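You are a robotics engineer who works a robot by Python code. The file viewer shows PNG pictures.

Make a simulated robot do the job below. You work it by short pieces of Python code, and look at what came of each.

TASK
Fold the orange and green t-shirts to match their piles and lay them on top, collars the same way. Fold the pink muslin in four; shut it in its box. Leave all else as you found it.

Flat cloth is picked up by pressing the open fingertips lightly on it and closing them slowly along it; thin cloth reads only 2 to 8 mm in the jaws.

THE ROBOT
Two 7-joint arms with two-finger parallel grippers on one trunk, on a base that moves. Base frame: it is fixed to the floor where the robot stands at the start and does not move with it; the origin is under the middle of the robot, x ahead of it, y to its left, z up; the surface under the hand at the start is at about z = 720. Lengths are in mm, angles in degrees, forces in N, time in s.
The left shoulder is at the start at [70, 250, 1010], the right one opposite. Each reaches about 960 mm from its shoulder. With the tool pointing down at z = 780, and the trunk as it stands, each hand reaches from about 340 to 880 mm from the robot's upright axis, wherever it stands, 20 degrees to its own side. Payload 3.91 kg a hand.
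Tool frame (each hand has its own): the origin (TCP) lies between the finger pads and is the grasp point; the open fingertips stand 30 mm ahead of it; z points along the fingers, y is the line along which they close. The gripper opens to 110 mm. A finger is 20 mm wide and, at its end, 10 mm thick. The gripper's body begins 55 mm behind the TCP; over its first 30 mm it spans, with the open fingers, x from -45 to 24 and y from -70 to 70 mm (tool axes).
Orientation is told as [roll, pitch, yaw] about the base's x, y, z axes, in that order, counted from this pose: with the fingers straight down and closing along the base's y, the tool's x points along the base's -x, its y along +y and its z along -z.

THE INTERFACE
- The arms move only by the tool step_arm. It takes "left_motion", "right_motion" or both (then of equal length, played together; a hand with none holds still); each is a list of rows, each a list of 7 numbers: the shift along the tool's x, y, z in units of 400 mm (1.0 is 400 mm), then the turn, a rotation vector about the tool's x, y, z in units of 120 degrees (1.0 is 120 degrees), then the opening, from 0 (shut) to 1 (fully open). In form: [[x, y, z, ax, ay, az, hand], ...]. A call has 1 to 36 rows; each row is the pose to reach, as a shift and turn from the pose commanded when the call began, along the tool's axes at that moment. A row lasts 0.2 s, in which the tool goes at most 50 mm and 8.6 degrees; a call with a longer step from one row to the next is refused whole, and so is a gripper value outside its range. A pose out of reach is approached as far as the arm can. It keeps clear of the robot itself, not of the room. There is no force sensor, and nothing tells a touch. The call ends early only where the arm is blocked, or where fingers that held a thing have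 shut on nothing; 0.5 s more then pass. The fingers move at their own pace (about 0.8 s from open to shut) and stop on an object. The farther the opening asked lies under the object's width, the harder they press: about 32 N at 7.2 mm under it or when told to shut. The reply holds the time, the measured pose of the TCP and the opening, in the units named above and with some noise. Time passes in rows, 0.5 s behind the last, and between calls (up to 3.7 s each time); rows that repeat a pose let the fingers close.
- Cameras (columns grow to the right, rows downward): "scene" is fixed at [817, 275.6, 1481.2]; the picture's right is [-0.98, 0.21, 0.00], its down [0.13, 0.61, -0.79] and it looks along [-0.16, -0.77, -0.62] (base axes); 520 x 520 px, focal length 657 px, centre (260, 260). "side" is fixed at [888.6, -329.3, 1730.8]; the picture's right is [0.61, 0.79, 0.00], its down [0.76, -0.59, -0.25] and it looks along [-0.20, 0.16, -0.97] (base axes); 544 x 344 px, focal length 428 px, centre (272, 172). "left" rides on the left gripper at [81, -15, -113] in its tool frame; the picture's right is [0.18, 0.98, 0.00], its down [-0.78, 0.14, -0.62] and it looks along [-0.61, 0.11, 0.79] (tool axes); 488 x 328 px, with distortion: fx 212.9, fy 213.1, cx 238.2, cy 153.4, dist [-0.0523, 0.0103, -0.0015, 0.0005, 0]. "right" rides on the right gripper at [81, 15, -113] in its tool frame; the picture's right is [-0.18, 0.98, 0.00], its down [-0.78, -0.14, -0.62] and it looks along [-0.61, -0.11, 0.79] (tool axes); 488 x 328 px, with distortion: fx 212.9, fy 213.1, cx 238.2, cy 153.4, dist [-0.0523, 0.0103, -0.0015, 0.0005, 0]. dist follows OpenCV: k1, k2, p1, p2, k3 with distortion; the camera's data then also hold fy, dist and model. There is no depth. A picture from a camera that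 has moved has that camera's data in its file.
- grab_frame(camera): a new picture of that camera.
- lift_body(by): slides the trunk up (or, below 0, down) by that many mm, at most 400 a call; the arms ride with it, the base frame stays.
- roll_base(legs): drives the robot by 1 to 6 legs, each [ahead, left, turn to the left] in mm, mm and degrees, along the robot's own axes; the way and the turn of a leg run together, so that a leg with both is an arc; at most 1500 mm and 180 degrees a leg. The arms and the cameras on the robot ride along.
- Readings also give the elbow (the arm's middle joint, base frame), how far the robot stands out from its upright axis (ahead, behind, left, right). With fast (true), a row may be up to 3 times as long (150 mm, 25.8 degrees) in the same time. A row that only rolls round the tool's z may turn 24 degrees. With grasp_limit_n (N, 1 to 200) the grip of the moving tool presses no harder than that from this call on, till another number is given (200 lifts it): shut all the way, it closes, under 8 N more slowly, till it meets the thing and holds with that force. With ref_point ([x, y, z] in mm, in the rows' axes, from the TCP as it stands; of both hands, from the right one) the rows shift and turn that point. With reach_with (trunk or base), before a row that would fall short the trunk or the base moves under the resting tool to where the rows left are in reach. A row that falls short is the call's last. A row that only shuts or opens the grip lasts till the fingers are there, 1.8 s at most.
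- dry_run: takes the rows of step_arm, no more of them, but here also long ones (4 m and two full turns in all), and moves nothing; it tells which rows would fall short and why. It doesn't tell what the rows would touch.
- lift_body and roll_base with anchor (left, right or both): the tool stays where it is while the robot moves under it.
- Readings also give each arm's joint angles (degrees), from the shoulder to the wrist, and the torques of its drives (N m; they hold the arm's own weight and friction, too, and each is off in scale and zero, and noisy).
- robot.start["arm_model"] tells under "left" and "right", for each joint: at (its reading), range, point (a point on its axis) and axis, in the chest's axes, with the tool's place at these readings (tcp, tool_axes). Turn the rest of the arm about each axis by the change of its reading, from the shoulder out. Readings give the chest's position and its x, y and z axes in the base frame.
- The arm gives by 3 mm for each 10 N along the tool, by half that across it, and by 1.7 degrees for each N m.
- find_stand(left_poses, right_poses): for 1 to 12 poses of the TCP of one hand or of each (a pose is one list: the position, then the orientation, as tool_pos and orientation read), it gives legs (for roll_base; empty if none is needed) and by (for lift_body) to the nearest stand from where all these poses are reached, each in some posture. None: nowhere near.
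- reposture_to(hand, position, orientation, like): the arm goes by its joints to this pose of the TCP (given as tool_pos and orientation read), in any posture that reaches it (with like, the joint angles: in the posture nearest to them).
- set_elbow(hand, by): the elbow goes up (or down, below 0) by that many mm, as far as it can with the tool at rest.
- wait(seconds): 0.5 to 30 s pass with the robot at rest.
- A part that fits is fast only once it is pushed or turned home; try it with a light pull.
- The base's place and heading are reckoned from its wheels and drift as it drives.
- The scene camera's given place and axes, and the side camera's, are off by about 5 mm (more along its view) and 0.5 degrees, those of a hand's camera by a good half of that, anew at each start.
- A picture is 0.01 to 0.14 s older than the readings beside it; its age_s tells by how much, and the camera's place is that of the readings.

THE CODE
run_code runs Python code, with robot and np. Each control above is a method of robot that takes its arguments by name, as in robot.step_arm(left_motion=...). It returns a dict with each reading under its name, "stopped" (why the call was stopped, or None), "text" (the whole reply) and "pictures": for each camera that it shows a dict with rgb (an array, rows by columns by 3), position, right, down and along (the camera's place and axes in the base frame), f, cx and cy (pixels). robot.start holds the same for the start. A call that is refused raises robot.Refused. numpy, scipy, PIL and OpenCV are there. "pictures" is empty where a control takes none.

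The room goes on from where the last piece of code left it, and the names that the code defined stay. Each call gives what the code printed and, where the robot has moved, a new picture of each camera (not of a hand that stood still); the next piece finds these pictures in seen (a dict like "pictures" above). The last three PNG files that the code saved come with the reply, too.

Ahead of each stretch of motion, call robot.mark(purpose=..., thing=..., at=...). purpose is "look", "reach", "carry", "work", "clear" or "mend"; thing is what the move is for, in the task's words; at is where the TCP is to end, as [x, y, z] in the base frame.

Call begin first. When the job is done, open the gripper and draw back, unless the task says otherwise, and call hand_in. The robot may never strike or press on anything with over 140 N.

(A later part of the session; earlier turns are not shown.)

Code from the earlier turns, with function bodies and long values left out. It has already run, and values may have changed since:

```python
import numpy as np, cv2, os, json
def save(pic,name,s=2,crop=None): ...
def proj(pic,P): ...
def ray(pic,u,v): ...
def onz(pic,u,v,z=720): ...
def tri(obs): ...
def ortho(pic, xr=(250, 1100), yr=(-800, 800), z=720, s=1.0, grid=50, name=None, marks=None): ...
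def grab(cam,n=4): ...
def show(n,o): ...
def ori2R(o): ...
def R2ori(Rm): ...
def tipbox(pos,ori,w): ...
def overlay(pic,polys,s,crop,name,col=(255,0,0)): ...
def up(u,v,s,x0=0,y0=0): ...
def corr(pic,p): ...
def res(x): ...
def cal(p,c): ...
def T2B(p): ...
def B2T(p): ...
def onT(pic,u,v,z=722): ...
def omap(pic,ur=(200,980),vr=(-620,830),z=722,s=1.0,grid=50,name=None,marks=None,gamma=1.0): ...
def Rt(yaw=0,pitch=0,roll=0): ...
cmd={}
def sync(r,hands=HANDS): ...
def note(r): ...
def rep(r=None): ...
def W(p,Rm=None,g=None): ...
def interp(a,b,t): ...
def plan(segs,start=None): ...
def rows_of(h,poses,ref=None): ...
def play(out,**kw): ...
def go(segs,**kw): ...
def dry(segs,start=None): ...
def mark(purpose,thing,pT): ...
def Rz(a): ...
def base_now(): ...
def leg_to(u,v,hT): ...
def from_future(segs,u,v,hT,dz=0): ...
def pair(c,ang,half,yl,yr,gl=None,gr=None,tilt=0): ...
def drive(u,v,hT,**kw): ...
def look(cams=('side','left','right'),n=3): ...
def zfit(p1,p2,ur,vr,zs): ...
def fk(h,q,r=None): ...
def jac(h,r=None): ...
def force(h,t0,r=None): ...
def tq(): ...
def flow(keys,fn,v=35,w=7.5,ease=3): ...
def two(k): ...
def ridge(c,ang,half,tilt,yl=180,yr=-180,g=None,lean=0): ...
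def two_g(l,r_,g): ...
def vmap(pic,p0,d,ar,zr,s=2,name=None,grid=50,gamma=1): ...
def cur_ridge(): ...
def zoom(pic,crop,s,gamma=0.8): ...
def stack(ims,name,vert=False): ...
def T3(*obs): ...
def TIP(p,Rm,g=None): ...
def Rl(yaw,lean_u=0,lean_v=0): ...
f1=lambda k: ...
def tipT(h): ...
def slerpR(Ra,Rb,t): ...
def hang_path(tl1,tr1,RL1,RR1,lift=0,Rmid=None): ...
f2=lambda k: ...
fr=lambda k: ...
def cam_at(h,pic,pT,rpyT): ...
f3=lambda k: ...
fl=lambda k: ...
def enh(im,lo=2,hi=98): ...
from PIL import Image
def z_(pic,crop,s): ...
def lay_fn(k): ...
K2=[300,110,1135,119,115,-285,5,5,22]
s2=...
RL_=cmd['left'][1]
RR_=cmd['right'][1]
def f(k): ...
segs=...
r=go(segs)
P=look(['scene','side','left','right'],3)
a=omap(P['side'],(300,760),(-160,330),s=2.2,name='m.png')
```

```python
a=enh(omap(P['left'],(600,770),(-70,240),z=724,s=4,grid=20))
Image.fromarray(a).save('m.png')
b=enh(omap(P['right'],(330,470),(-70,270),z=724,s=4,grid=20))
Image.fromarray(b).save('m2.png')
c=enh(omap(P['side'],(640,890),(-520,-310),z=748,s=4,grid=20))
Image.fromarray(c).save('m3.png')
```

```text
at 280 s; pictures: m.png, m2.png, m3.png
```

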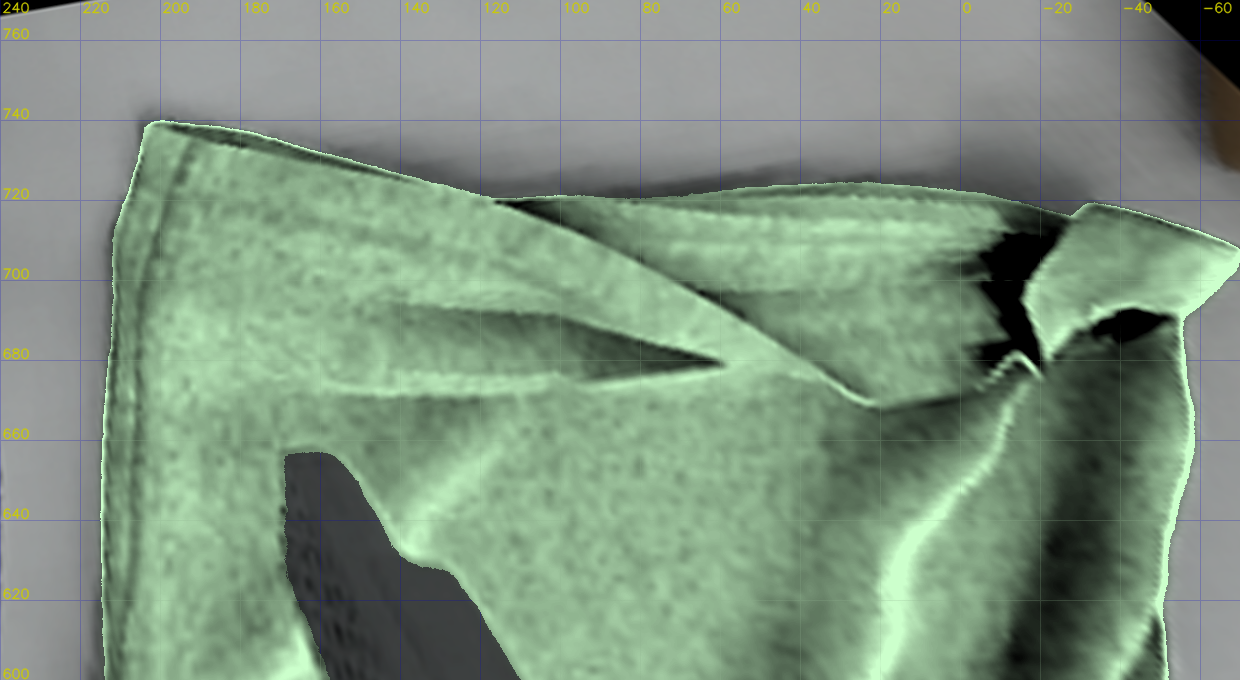

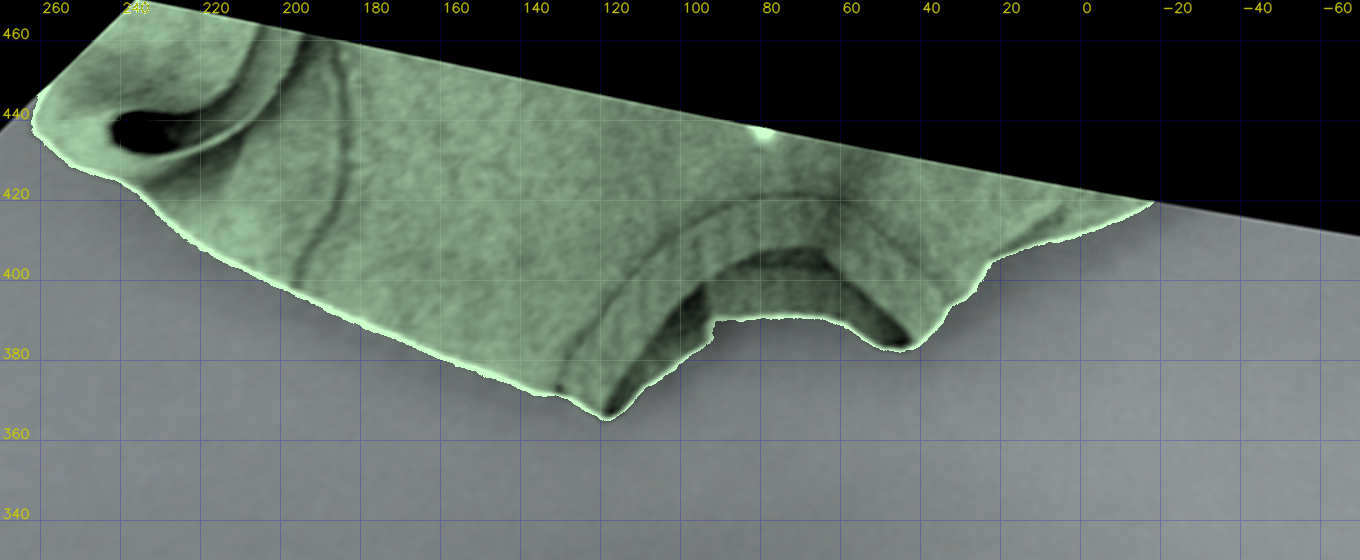

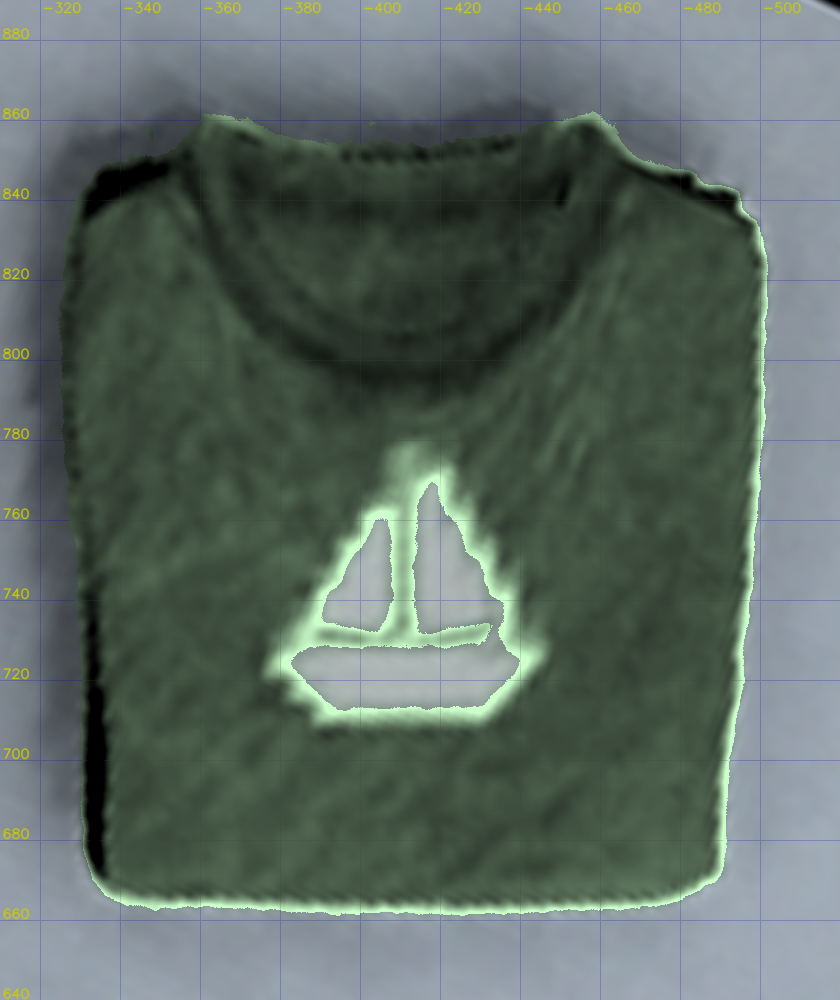

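```python
def rid(k):
    u,v,z,ang,half,lean=k
    return ridge([u,v,z],ang,half,0,180,-180,None,lean)
def f(k):
    return {'left':TIP(k[0:3],Rt(179),42),'right':TIP(k[3:6],Rt(-181),42)}
A0=[*tipT('left'),*tipT('right')]
sa=flow([A0,[705,146,765,392,135,768],[706,139,735,395,146,735]],f,v=30)
sa+= [{'left':TIP([706,139,718.5],Rt(179),42),'right':TIP([395,146,719.5],Rt(-181),42),'v':9}]
c0=[550.5,142.5,719,-1.3,155.7,0]
sl=flow([c0,[552,140,760,-1,156,0],[575,125,930,15,158,5],[640,120,1050,60,159,22],[690,120,1055,90,159,32]],rid,v=32,w=6.5)
sd=flow([[690,120,1055,90,159,32],[680,120,1005,90,159,32],[560,120,890,90,159,20],[385,120,733,90,159,0]],rid,v=26)
dry(sa+sl); dry(sa+sl+sd)
x=rid([690,120,1055,90,159,32]); print(B2T(x['left'][0]),B2T(x['right'][0]))
```

```text
34 rows: left hand would fall short: row 28, 29, 30, 31, 32, 33, 34 (row 28: joint 3, 6 at its end (1 is at the shoulder); short by 10.0 mm and 7.0 degrees; the last pose is in reach with the trunk moved by 100.0 mm; with reach_with the robot looks for a place from which the rows are in reach)
right hand would fall short: row 28, 29, 30, 31, 32, 33, 34 (row 28: joint 6 at its end (1 is at the shoulder); short by 13.0 mm and 3.0 degrees; no clear posture reaches the last pose from here; it does with the base 141.0 mm ahead and 141.0 to the left and the trunk moved by 150.0; with reach_with the robot looks for a place from which the rows are in reach)
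55 rows: left hand would fall short: row 19, 20, 21, 22, 23, 24, 25 (row 19: joint 3, 6 at its end (1 is at the shoulder); short by 19.0 mm and 13.0 degrees; another posture of the arm reaches the last pose; with reach_with the robot looks for a place from which the rows are in reach)
right hand would fall short: row 19, 20, 21, 22, 23, 24, 25, 26, 27, 28 (row 19: joint 6 at its end (1 is at the shoulder); short by 40.0 mm and 9.0 degrees; another posture of the arm reaches the last pose; with reach_with the robot looks for a place from which the rows are in reach)
[ 705.89757793  279.         1080.44144288] [ 705.89757793  -39.         1080.44144288]
at 280 s; pictures: scene, side
```

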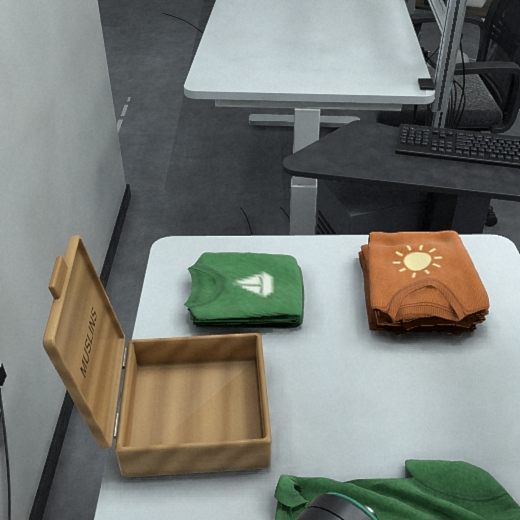

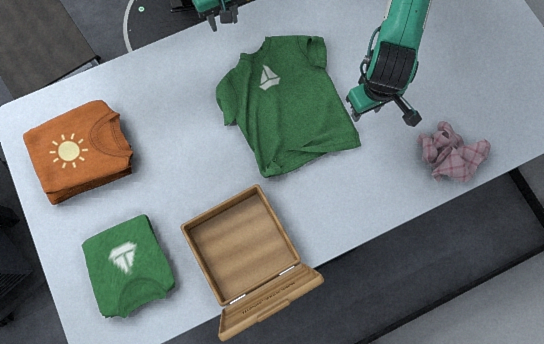

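```python
H1=[690,120,1055,90,159,-32]
sl=flow([c0,[552,140,760,-1,156,0],[575,125,930,15,158,-5],[640,120,1050,60,159,-22],H1],rid,v=32,w=6.5)
sd=flow([H1,[680,120,1005,90,159,-32],[560,120,890,90,159,-20],[385,120,733,90,159,0]],rid,v=26)
r=dry(sa+sl); r=dry(sa+sl+sd)
```

```text
34 rows: every row is in reach
54 rows: every row is in reach
at 280 s; pictures: scene, side
```

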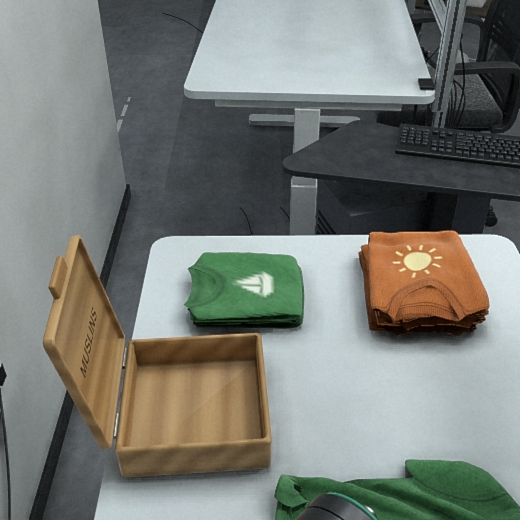

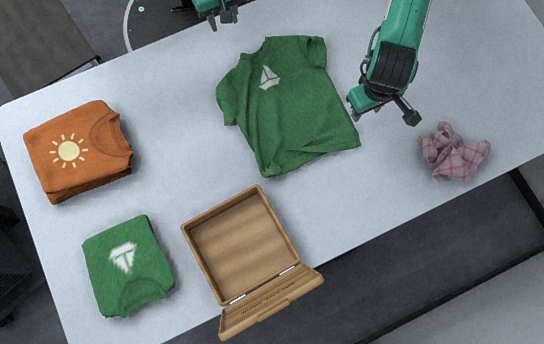

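```python
mark('reach','green t-shirt fold line',[550,142,749])
r=go(sa)
Pa=look(['left','right'],1)
r=go([{'left':(None,None,0),'right':(None,None,0),'n':9},{'left':(None,None,0),'right':(None,None,0),'n':2}])
Pb=look(['left','right'],1)
stack([np.vstack([Pa['left']['rgb'],Pb['left']['rgb']]),np.vstack([Pa['right']['rgb'],Pb['right']['rgb']])],'m.png',False)
```

```text
left T [706.  138.4 752.5] rpy [  0.4   0.3 179. ] w 42.1 err [ 0.  -0.6  4. ] q [102, 39, -122, 74, -74, 69, 46] elb [ 447.  379. 1067.]
right T [395.1 146.  752.4] rpy [ -0.2   0.  178.9] w 41.4 err [0.1 0.  2.9] q [103, -20, -112, 83, -73, 66, 82] elb [ 317. -188. 1088.]
 t 282.6 stopped None base [-60.0, 41.9, -28.8] chest z 1009.9
left T [706.  138.  752.6] rpy [  0.2   0.3 179. ] w 3.0 err [ 0.  -1.   4.1] q [102, 39, -122, 74, -74, 70, 46] elb [ 447.  379. 1066.]
right T [394.9 146.2 752.4] rpy [1.00e-01 2.00e-01 1.79e+02] w 3.7 err [-0.1  0.2  2.9] q [103, -20, -112, 83, -74, 66, 82] elb [ 317. -187. 1088.]
 t 285.7 stopped None base [-60.0, 41.9, -28.8] chest z 1009.6
at 286 s; pictures: scene, right, left, side, m.png
```

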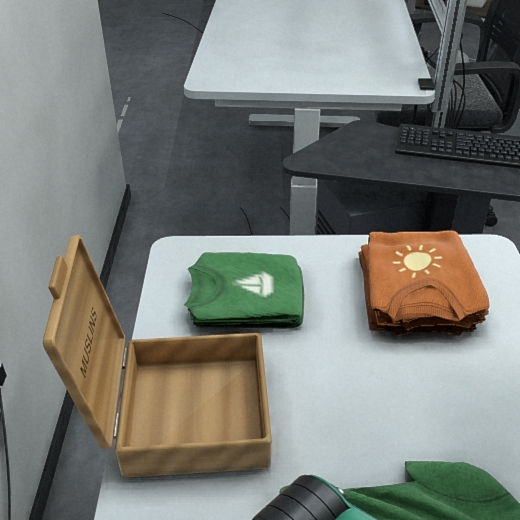

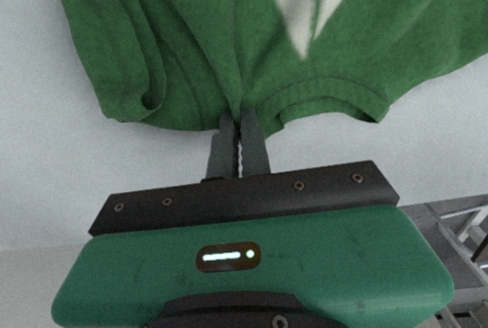

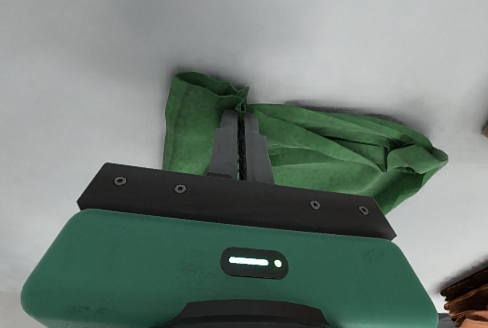

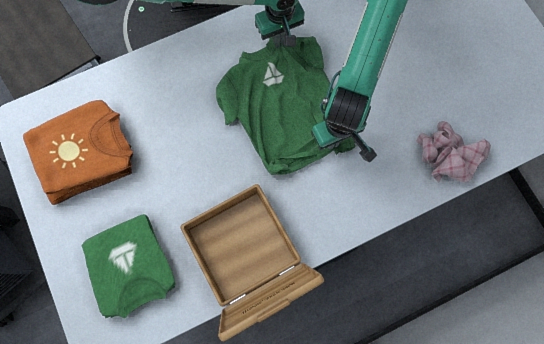

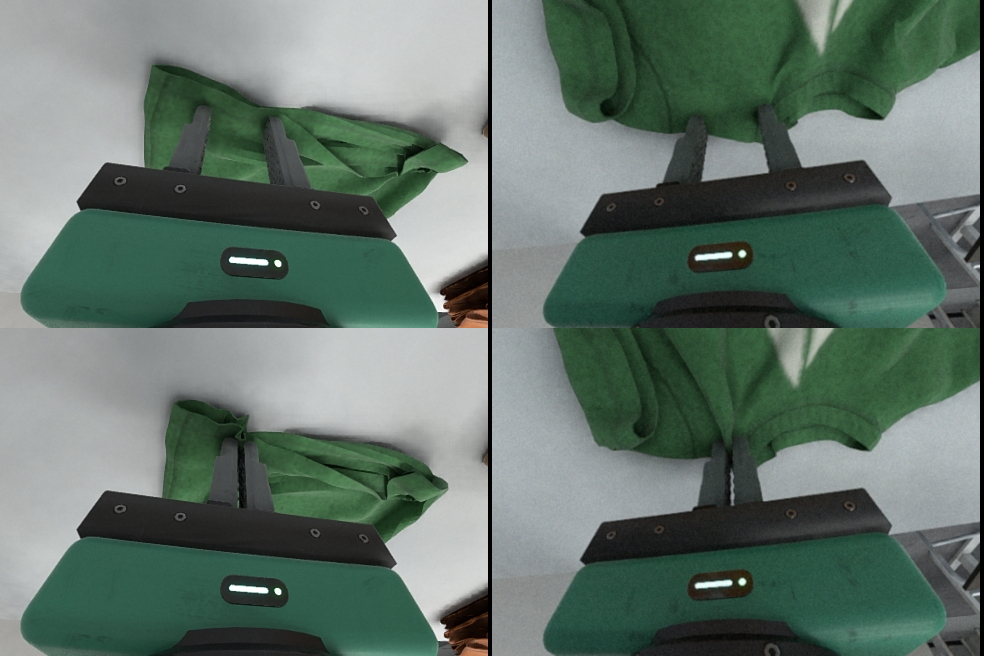

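```python
Pb=look(['left','right'],5)
a=z_(Pb['left'],(160,55,320,150),8); b=z_(Pb['right'],(160,70,320,165),8)
stack([a,b],'m.png',True)
```

```text
at 286 s; pictures: m.png
```

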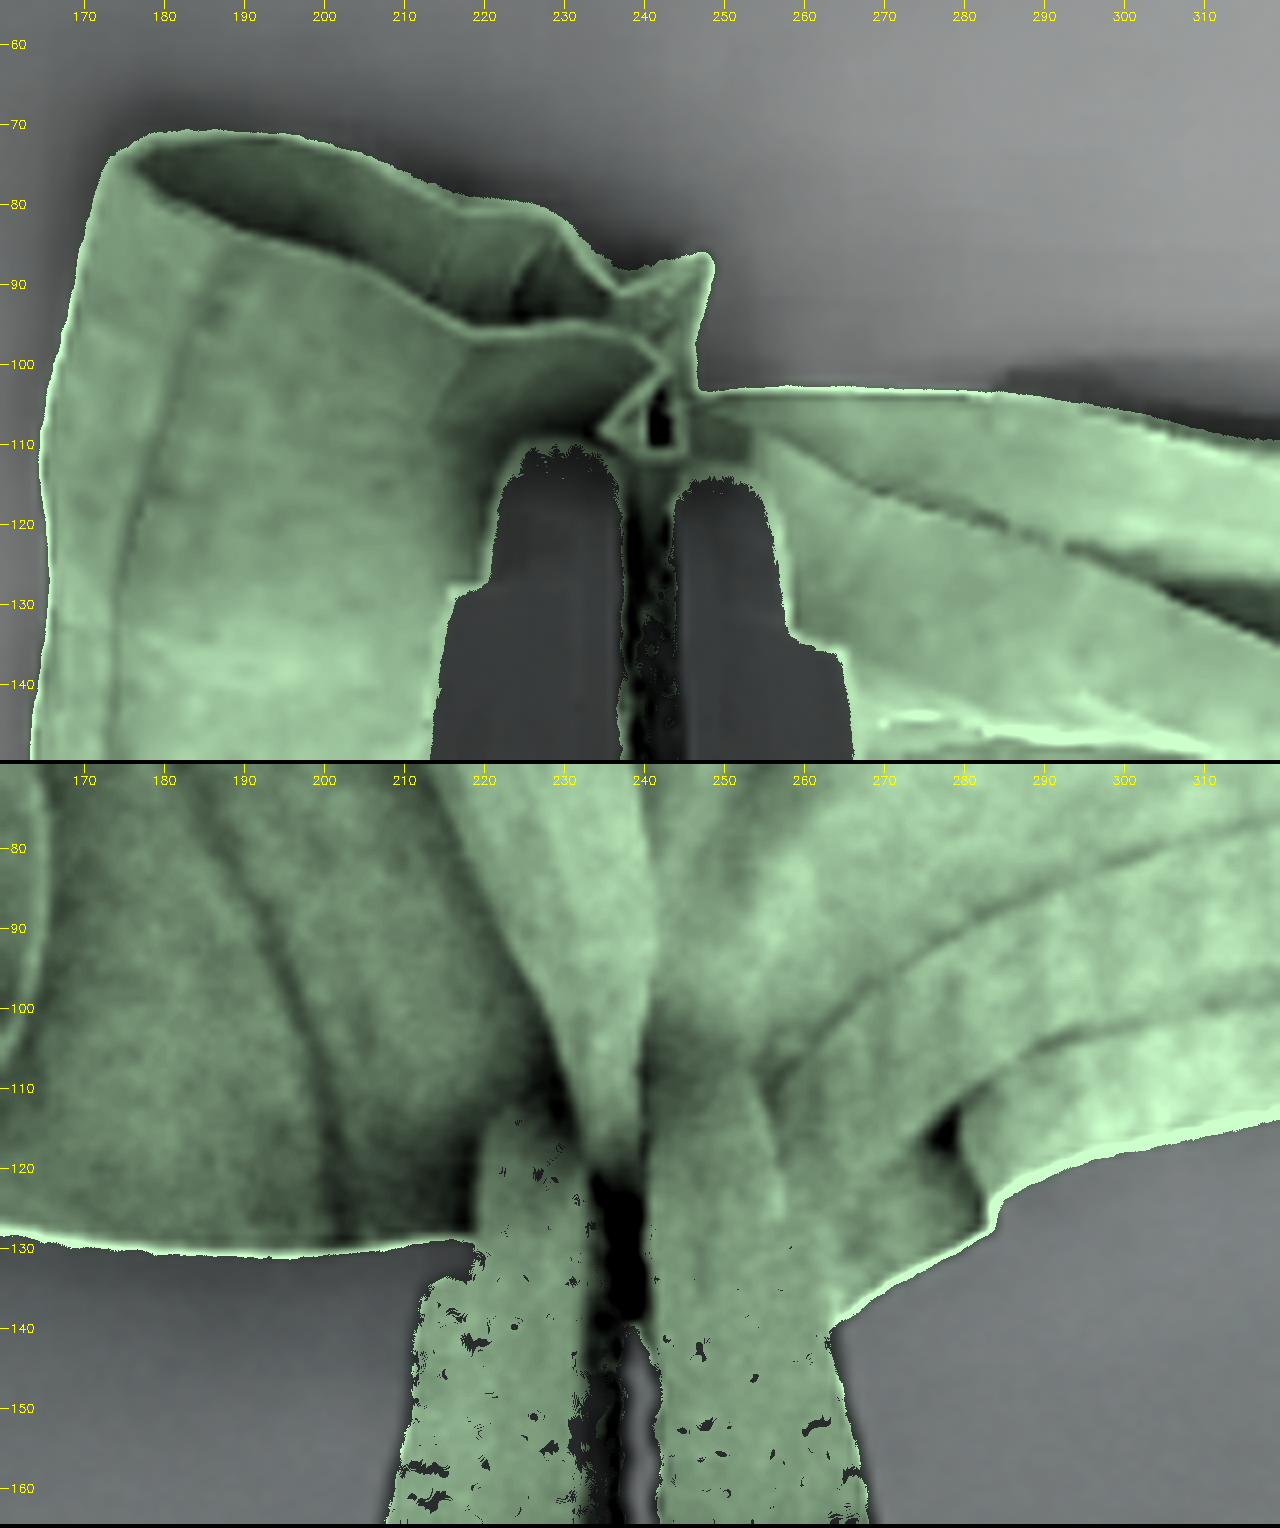

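```python
mark('work','green t-shirt first side fold',[690,120,1080])
r=go(sl[:5])
Pb=look(['left','right'],1)
stack([cv2.resize(Pb['left']['rgb'],None,fx=2,fy=2),cv2.resize(Pb['right']['rgb'],None,fx=2,fy=2)],'m.png',False)
```

```text
left T [713.9 141.2 855.1] rpy [ 1.000e+00 -1.000e-01 -1.777e+02] w 3.0 err [-0.2  0.4 -0.5] q [110, 39, -120, 73, -69, 78, 46] elb [ 435.  386. 1111.]
right T [400.7 129.5 855.5] rpy [ 1.000e+00  1.000e-01 -1.779e+02] w 3.7 err [-0.2  0.8 -0.1] q [111, -16, -103, 85, -68, 75, 76] elb [ 303. -215. 1142.]
 t 287.3 stopped None base [-60.0, 41.9, -28.8] chest z 1007.5
at 288 s; pictures: scene, right, left, side, m.png
```

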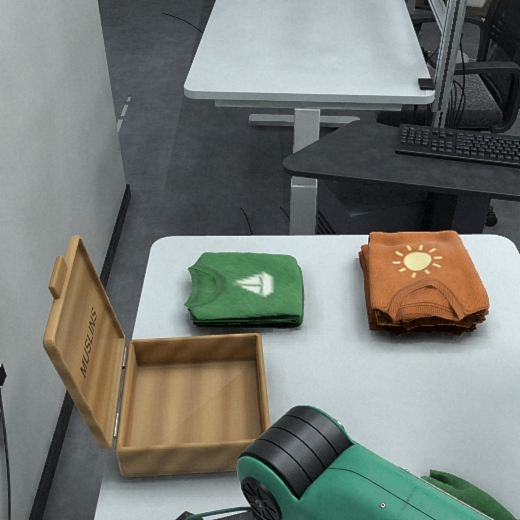

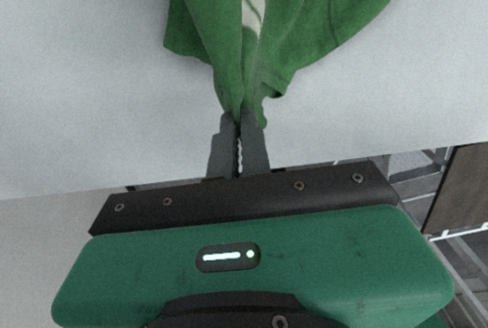

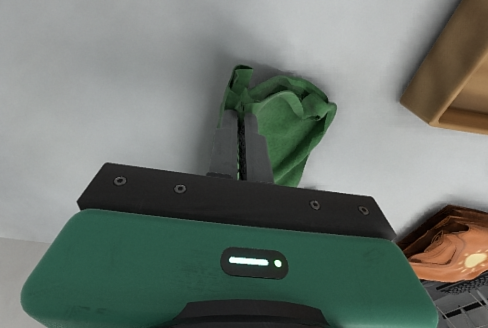

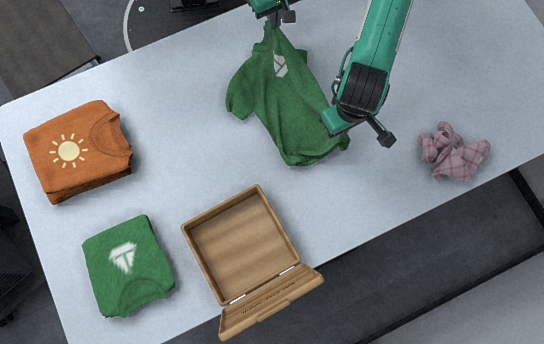

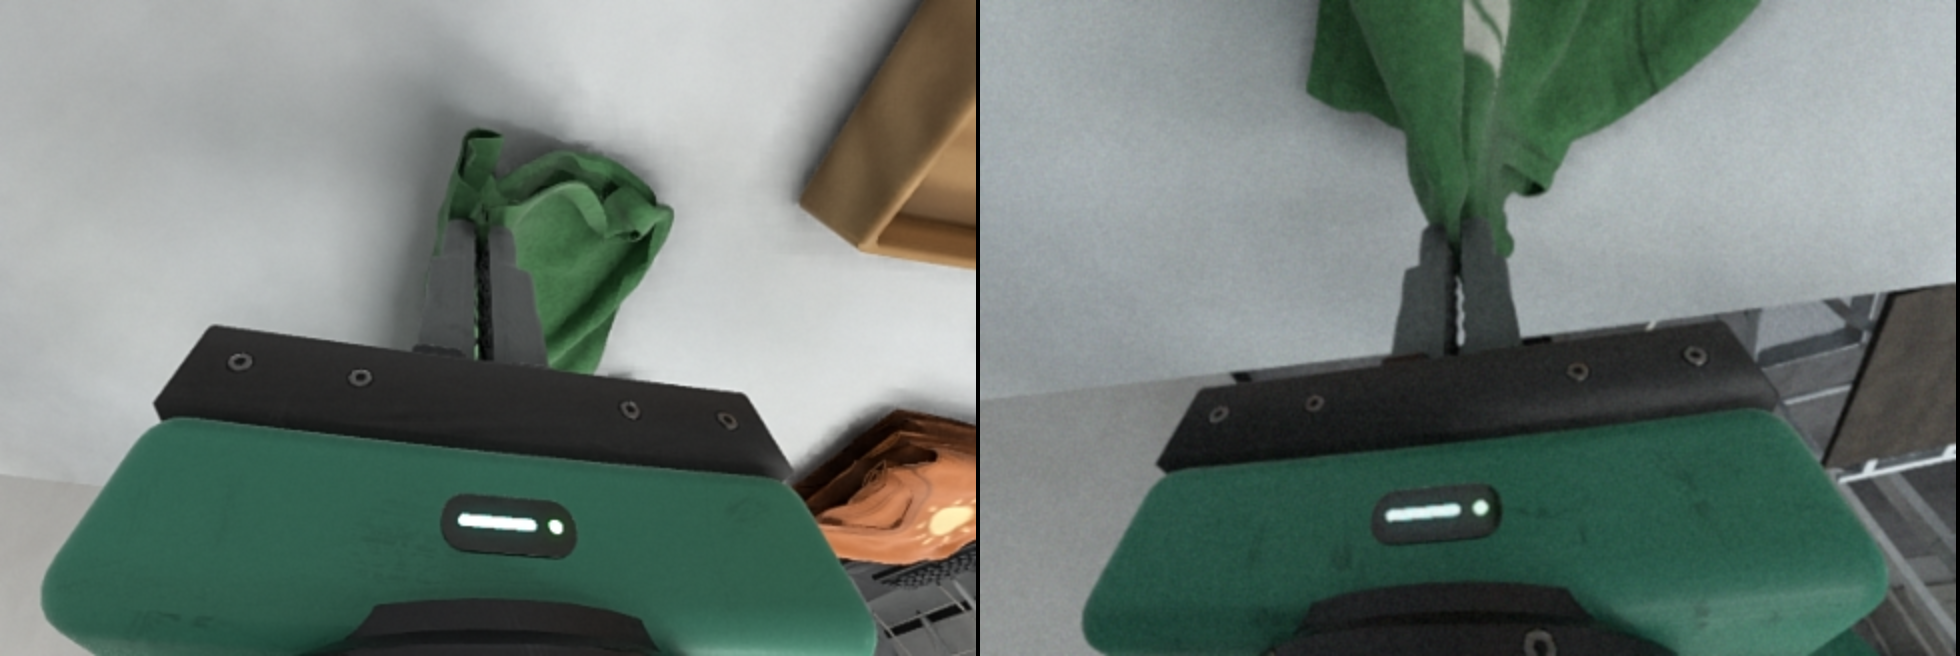

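```python
cr=cur_ridge(); print(cr)
H1=[690,120,1055,90,162,-32]
sl=flow([[*cr,-1],[578,125,945,17,160,-6],[640,120,1050,60,162,-22],H1],rid,v=32,w=6.5,ease=2)
r=go(sl)
P=look(['scene','side','left','right'],3)
a=vmap(P['side'],[690,0],[0,1],(-120,360),(700,1100),s=2.2)
Image.fromarray(enh(a)).save('m.png')
```

```text
[np.float64(557.5173147200884), np.float64(134.33258489680716), np.float64(825.578959144422), np.float64(2.2035702291567296), np.float64(156.7146780548631)]
left T [ 673.1  282.3 1080.9] rpy [ 32.    0.2 -90.1] w 3.0 err [-1.   0.3  0.5] q [141, 61, -123, 95, -90, 79, 137] elb [ 307.  533. 1164.]
right T [ 674.8  -41.6 1080.4] rpy [ 31.8   0.  -90.1] w 3.7 err [ 0.7  0.4 -0. ] q [115, -6, -93, 52, -88, 76, -46] elb [ 290. -276. 1172.]
 t 292.7 stopped None base [-60.0, 41.9, -28.8] chest z 1007.8
at 293 s; pictures: scene, right, left, side, m.png
```

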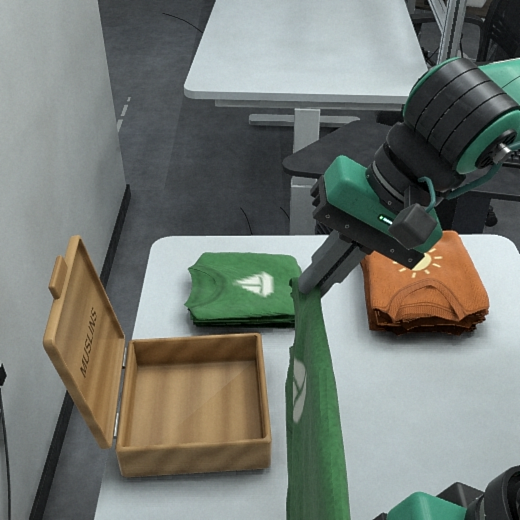

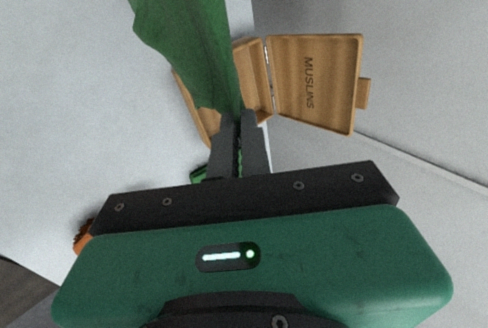

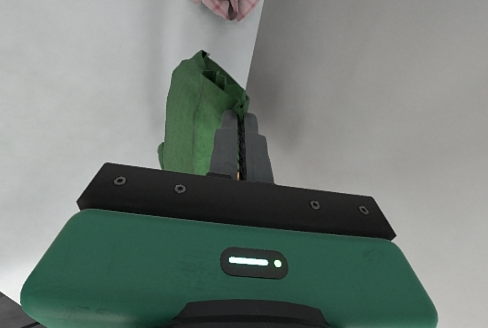

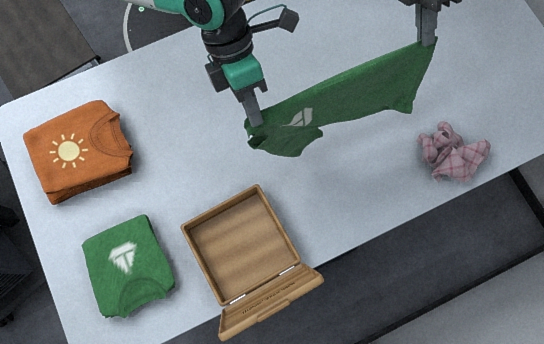

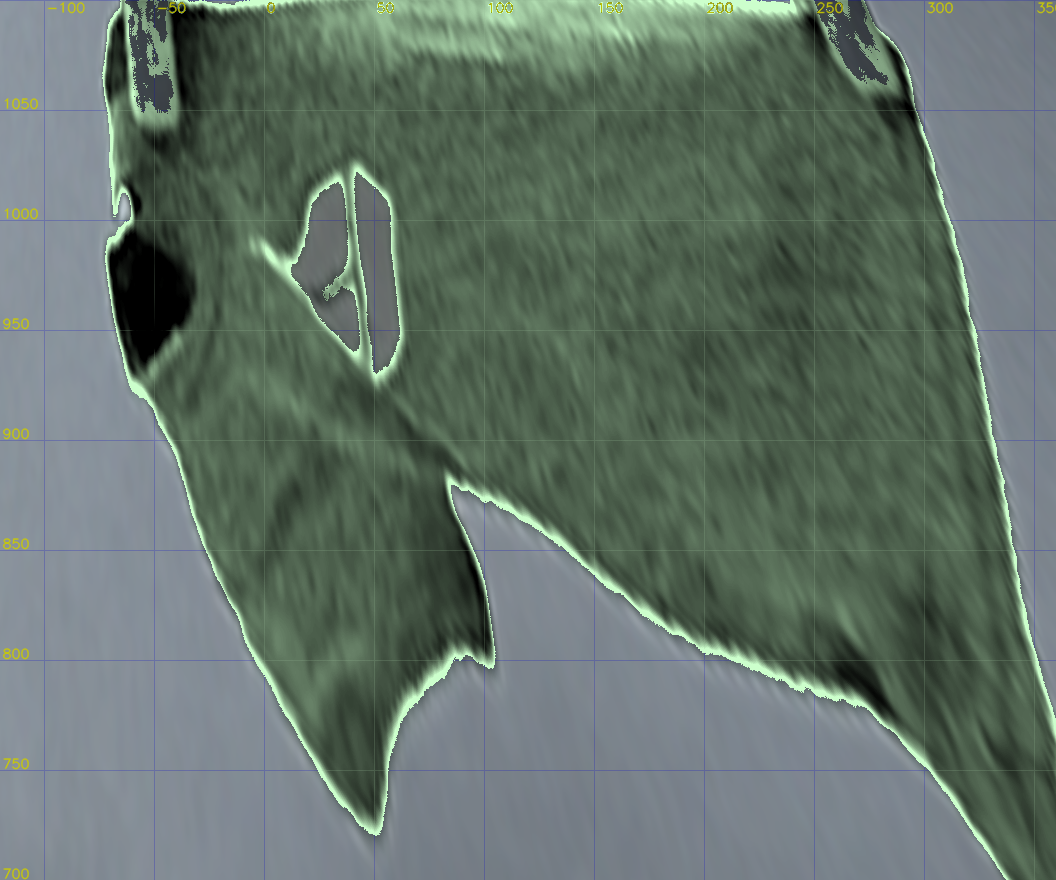

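```python
Image.fromarray(enh(cv2.resize(P['side']['rgb'][20:175,225:460],None,fx=6,fy=6,interpolation=cv2.INTER_CUBIC))).save('s1.png')
stack([cv2.resize(P['left']['rgb'][30:190,130:290],None,fx=5,fy=5,interpolation=cv2.INTER_CUBIC),cv2.resize(P['right']['rgb'][0:160,110:290],None,fx=5,fy=5,interpolation=cv2.INTER_CUBIC),cv2.resize(P['scene']['rgb'][260:520,250:390],None,fx=800/260,fy=800/260,interpolation=cv2.INTER_CUBIC)],'s2.png',False)
```

```text
at 293 s; pictures: s1.png
```

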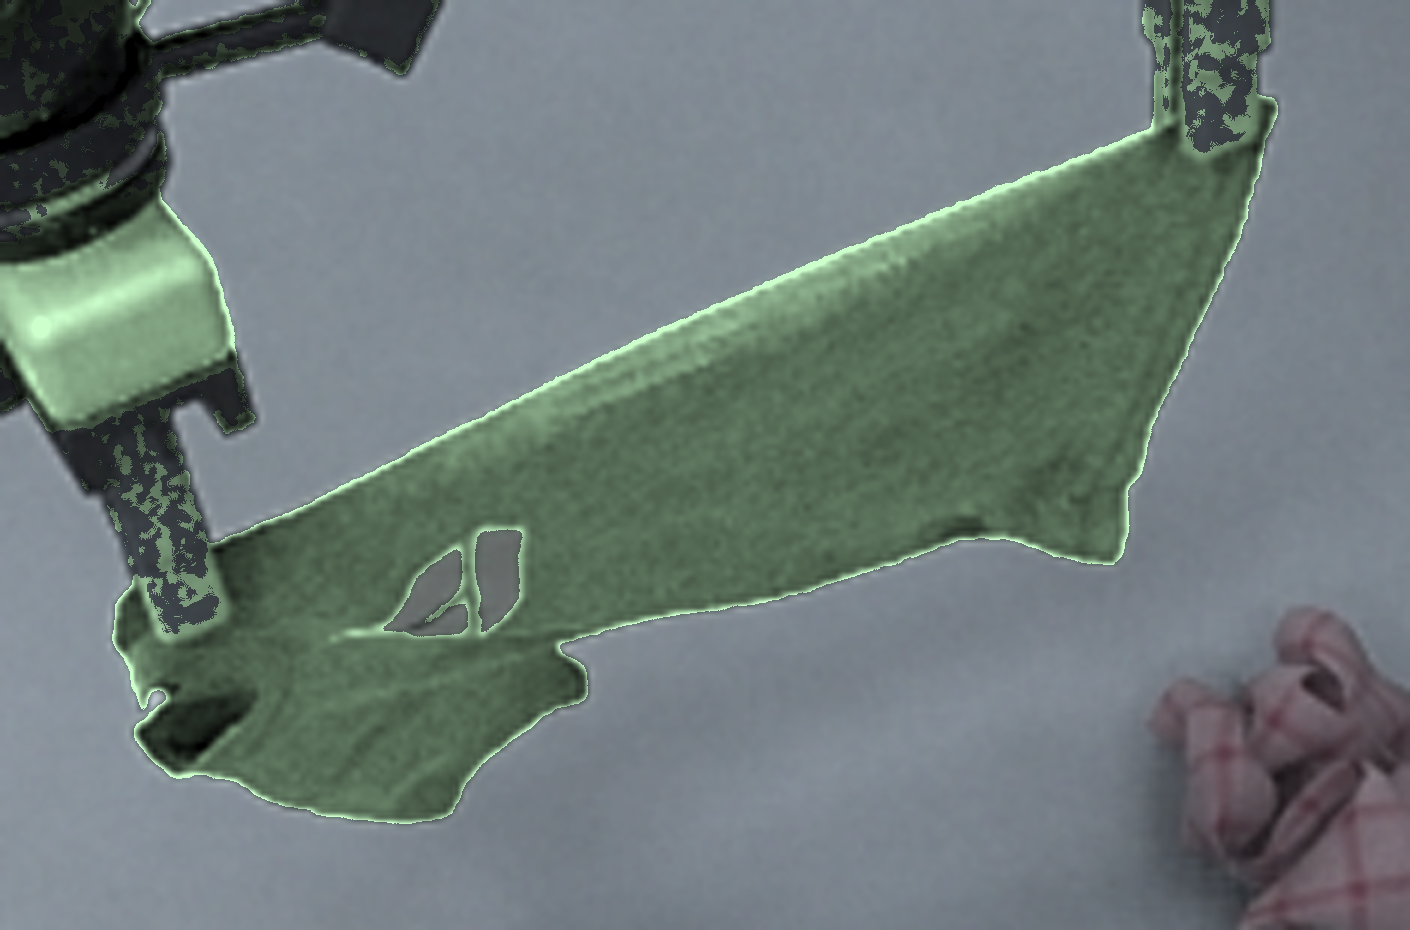

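```python
E1=[378,125,733,90,164,0]
sd=flow([H1,[672,122,1000,90,163,-32],[600,124,925,90,164,-25],[480,125,817,90,164,-12],E1],rid,v=24)
mark('work','green t-shirt first side fold',[378,125,763])
r=go(sd)
P=look(['scene','side','left','right'],3)
a=omap(P['side'],(300,760),(-160,380),s=2.2)
Image.fromarray(enh(a)).save('m.png')
```

```text
left T [377.4 288.9 763.6] rpy [ -0.1  -0.1 -90. ] w 3.0 err [-0.6 -0.1  0.6] q [117, 89, -128, 139, -98, 82, 158] elb [ 218.  620. 1009.]
right T [378.8 -38.9 763.3] rpy [  0.    0.  -90.1] w 3.5 err [0.8 0.1 0.3] q [98, 8, -106, 107, -87, 73, -10] elb [ 294. -385. 1061.]
 t 298.5 stopped None base [-60.0, 41.9, -28.8] chest z 1008.6
at 299 s; pictures: scene, right, left, side, m.png
```

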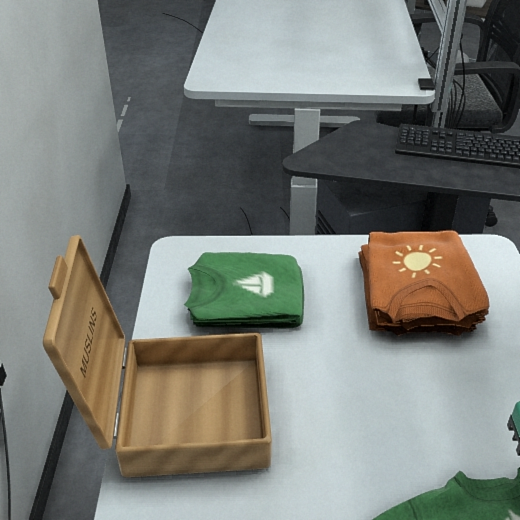

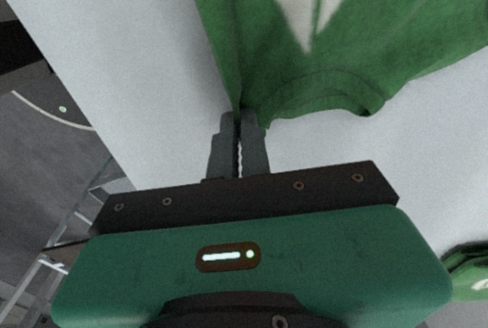

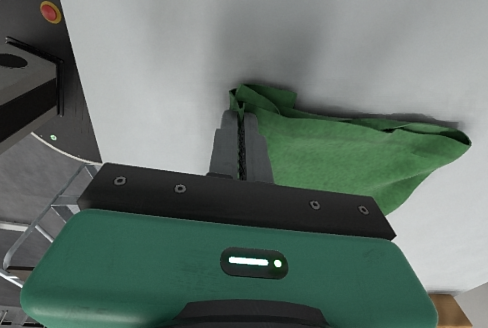

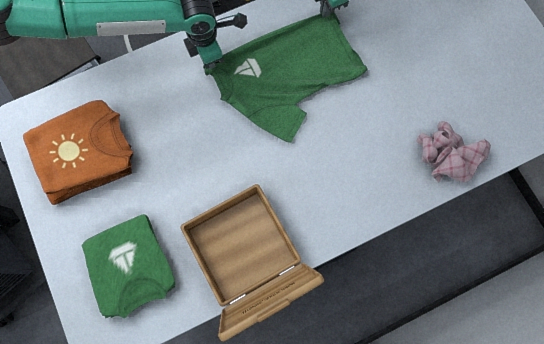

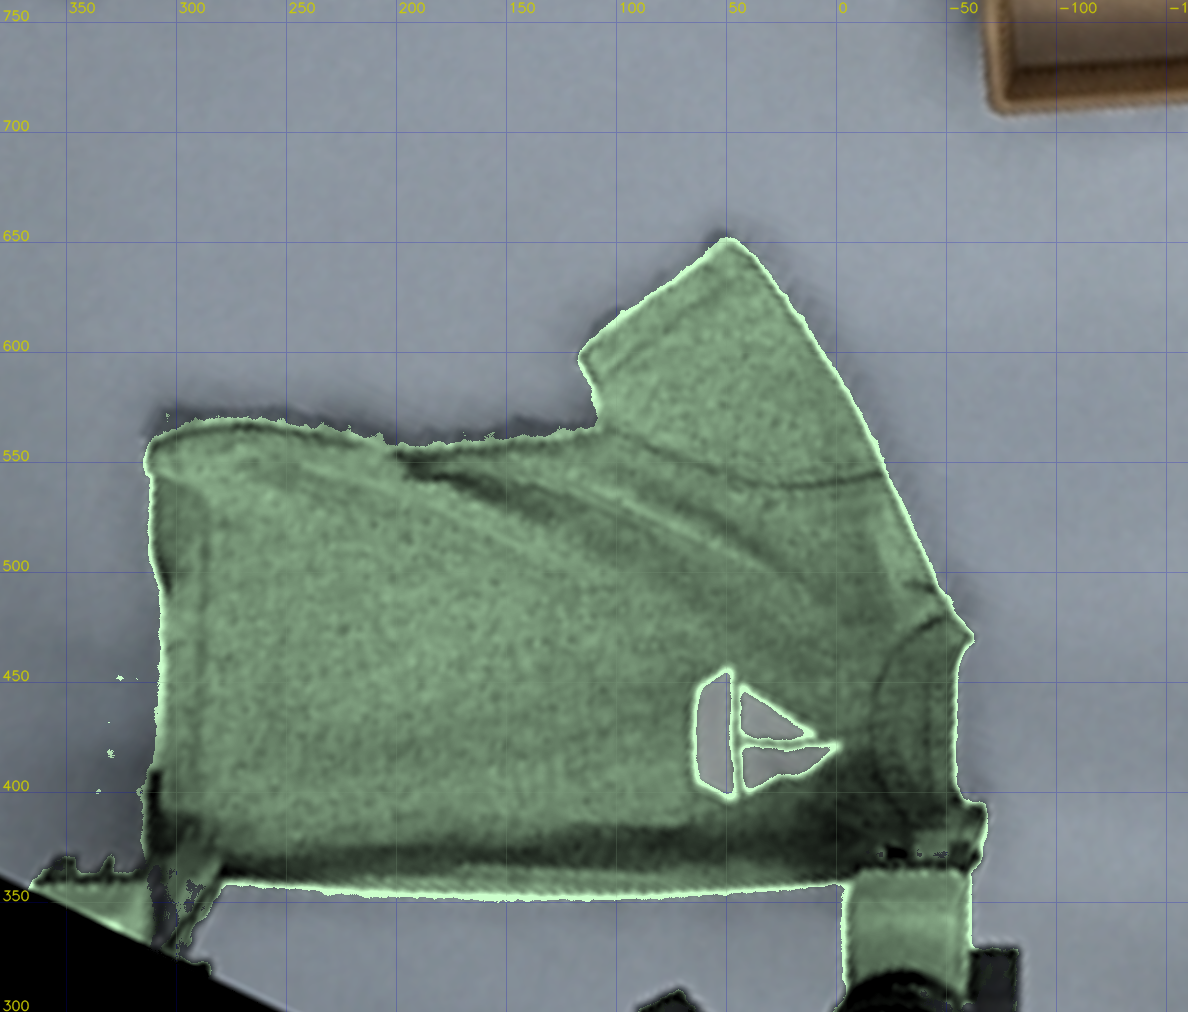

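```python
def rg(u,z,g,half=164,v=125): 
    d=ridge([u,v,z],90,half,0,180,-180,g,0); return d
mark('clear','green t-shirt',[360,125,800])
segs=[rg(372,733,16)|{'n':2},rg(366,734,26)|{'n':2},rg(362,741,32)|{'n':1},rg(360,760,38)|{'n':2},rg(375,795,42)|{'n':2}]
r=go(segs)
P=look(['scene','side','left','right'],3)
a=omap(P['side'],(320,680),(-120,360),s=2.6,grid=20)
Image.fromarray(enh(a)).save('m.png')
a=omap(P['left'],(330,600),(220,350),s=3.5,grid=20,z=724); b=omap(P['right'],(330,600),(-90,80),s=3.5,grid=20,z=724)
Image.fromarray(np.hstack([enh(a),enh(b)])).save('m2.png')
```

```text
left T [375.1 288.3 824.8] rpy [  0.   -0.1 -90.1] w 41.9 err [ 0.1 -0.7 -0.2] q [122, 90, -120, 140, -89, 91, 158] elb [ 211.  622. 1010.]
right T [374.8 -38.6 825.5] rpy [ -0.2  -0.3 -90.1] w 41.6 err [-0.2  0.4  0.5] q [103, 9, -102, 108, -80, 77, -11] elb [ 284. -389. 1096.]
 t 300.9 stopped None base [-60.0, 41.9, -28.8] chest z 1007.9
at 301 s; pictures: scene, right, left, side, m.png, m2.png
```

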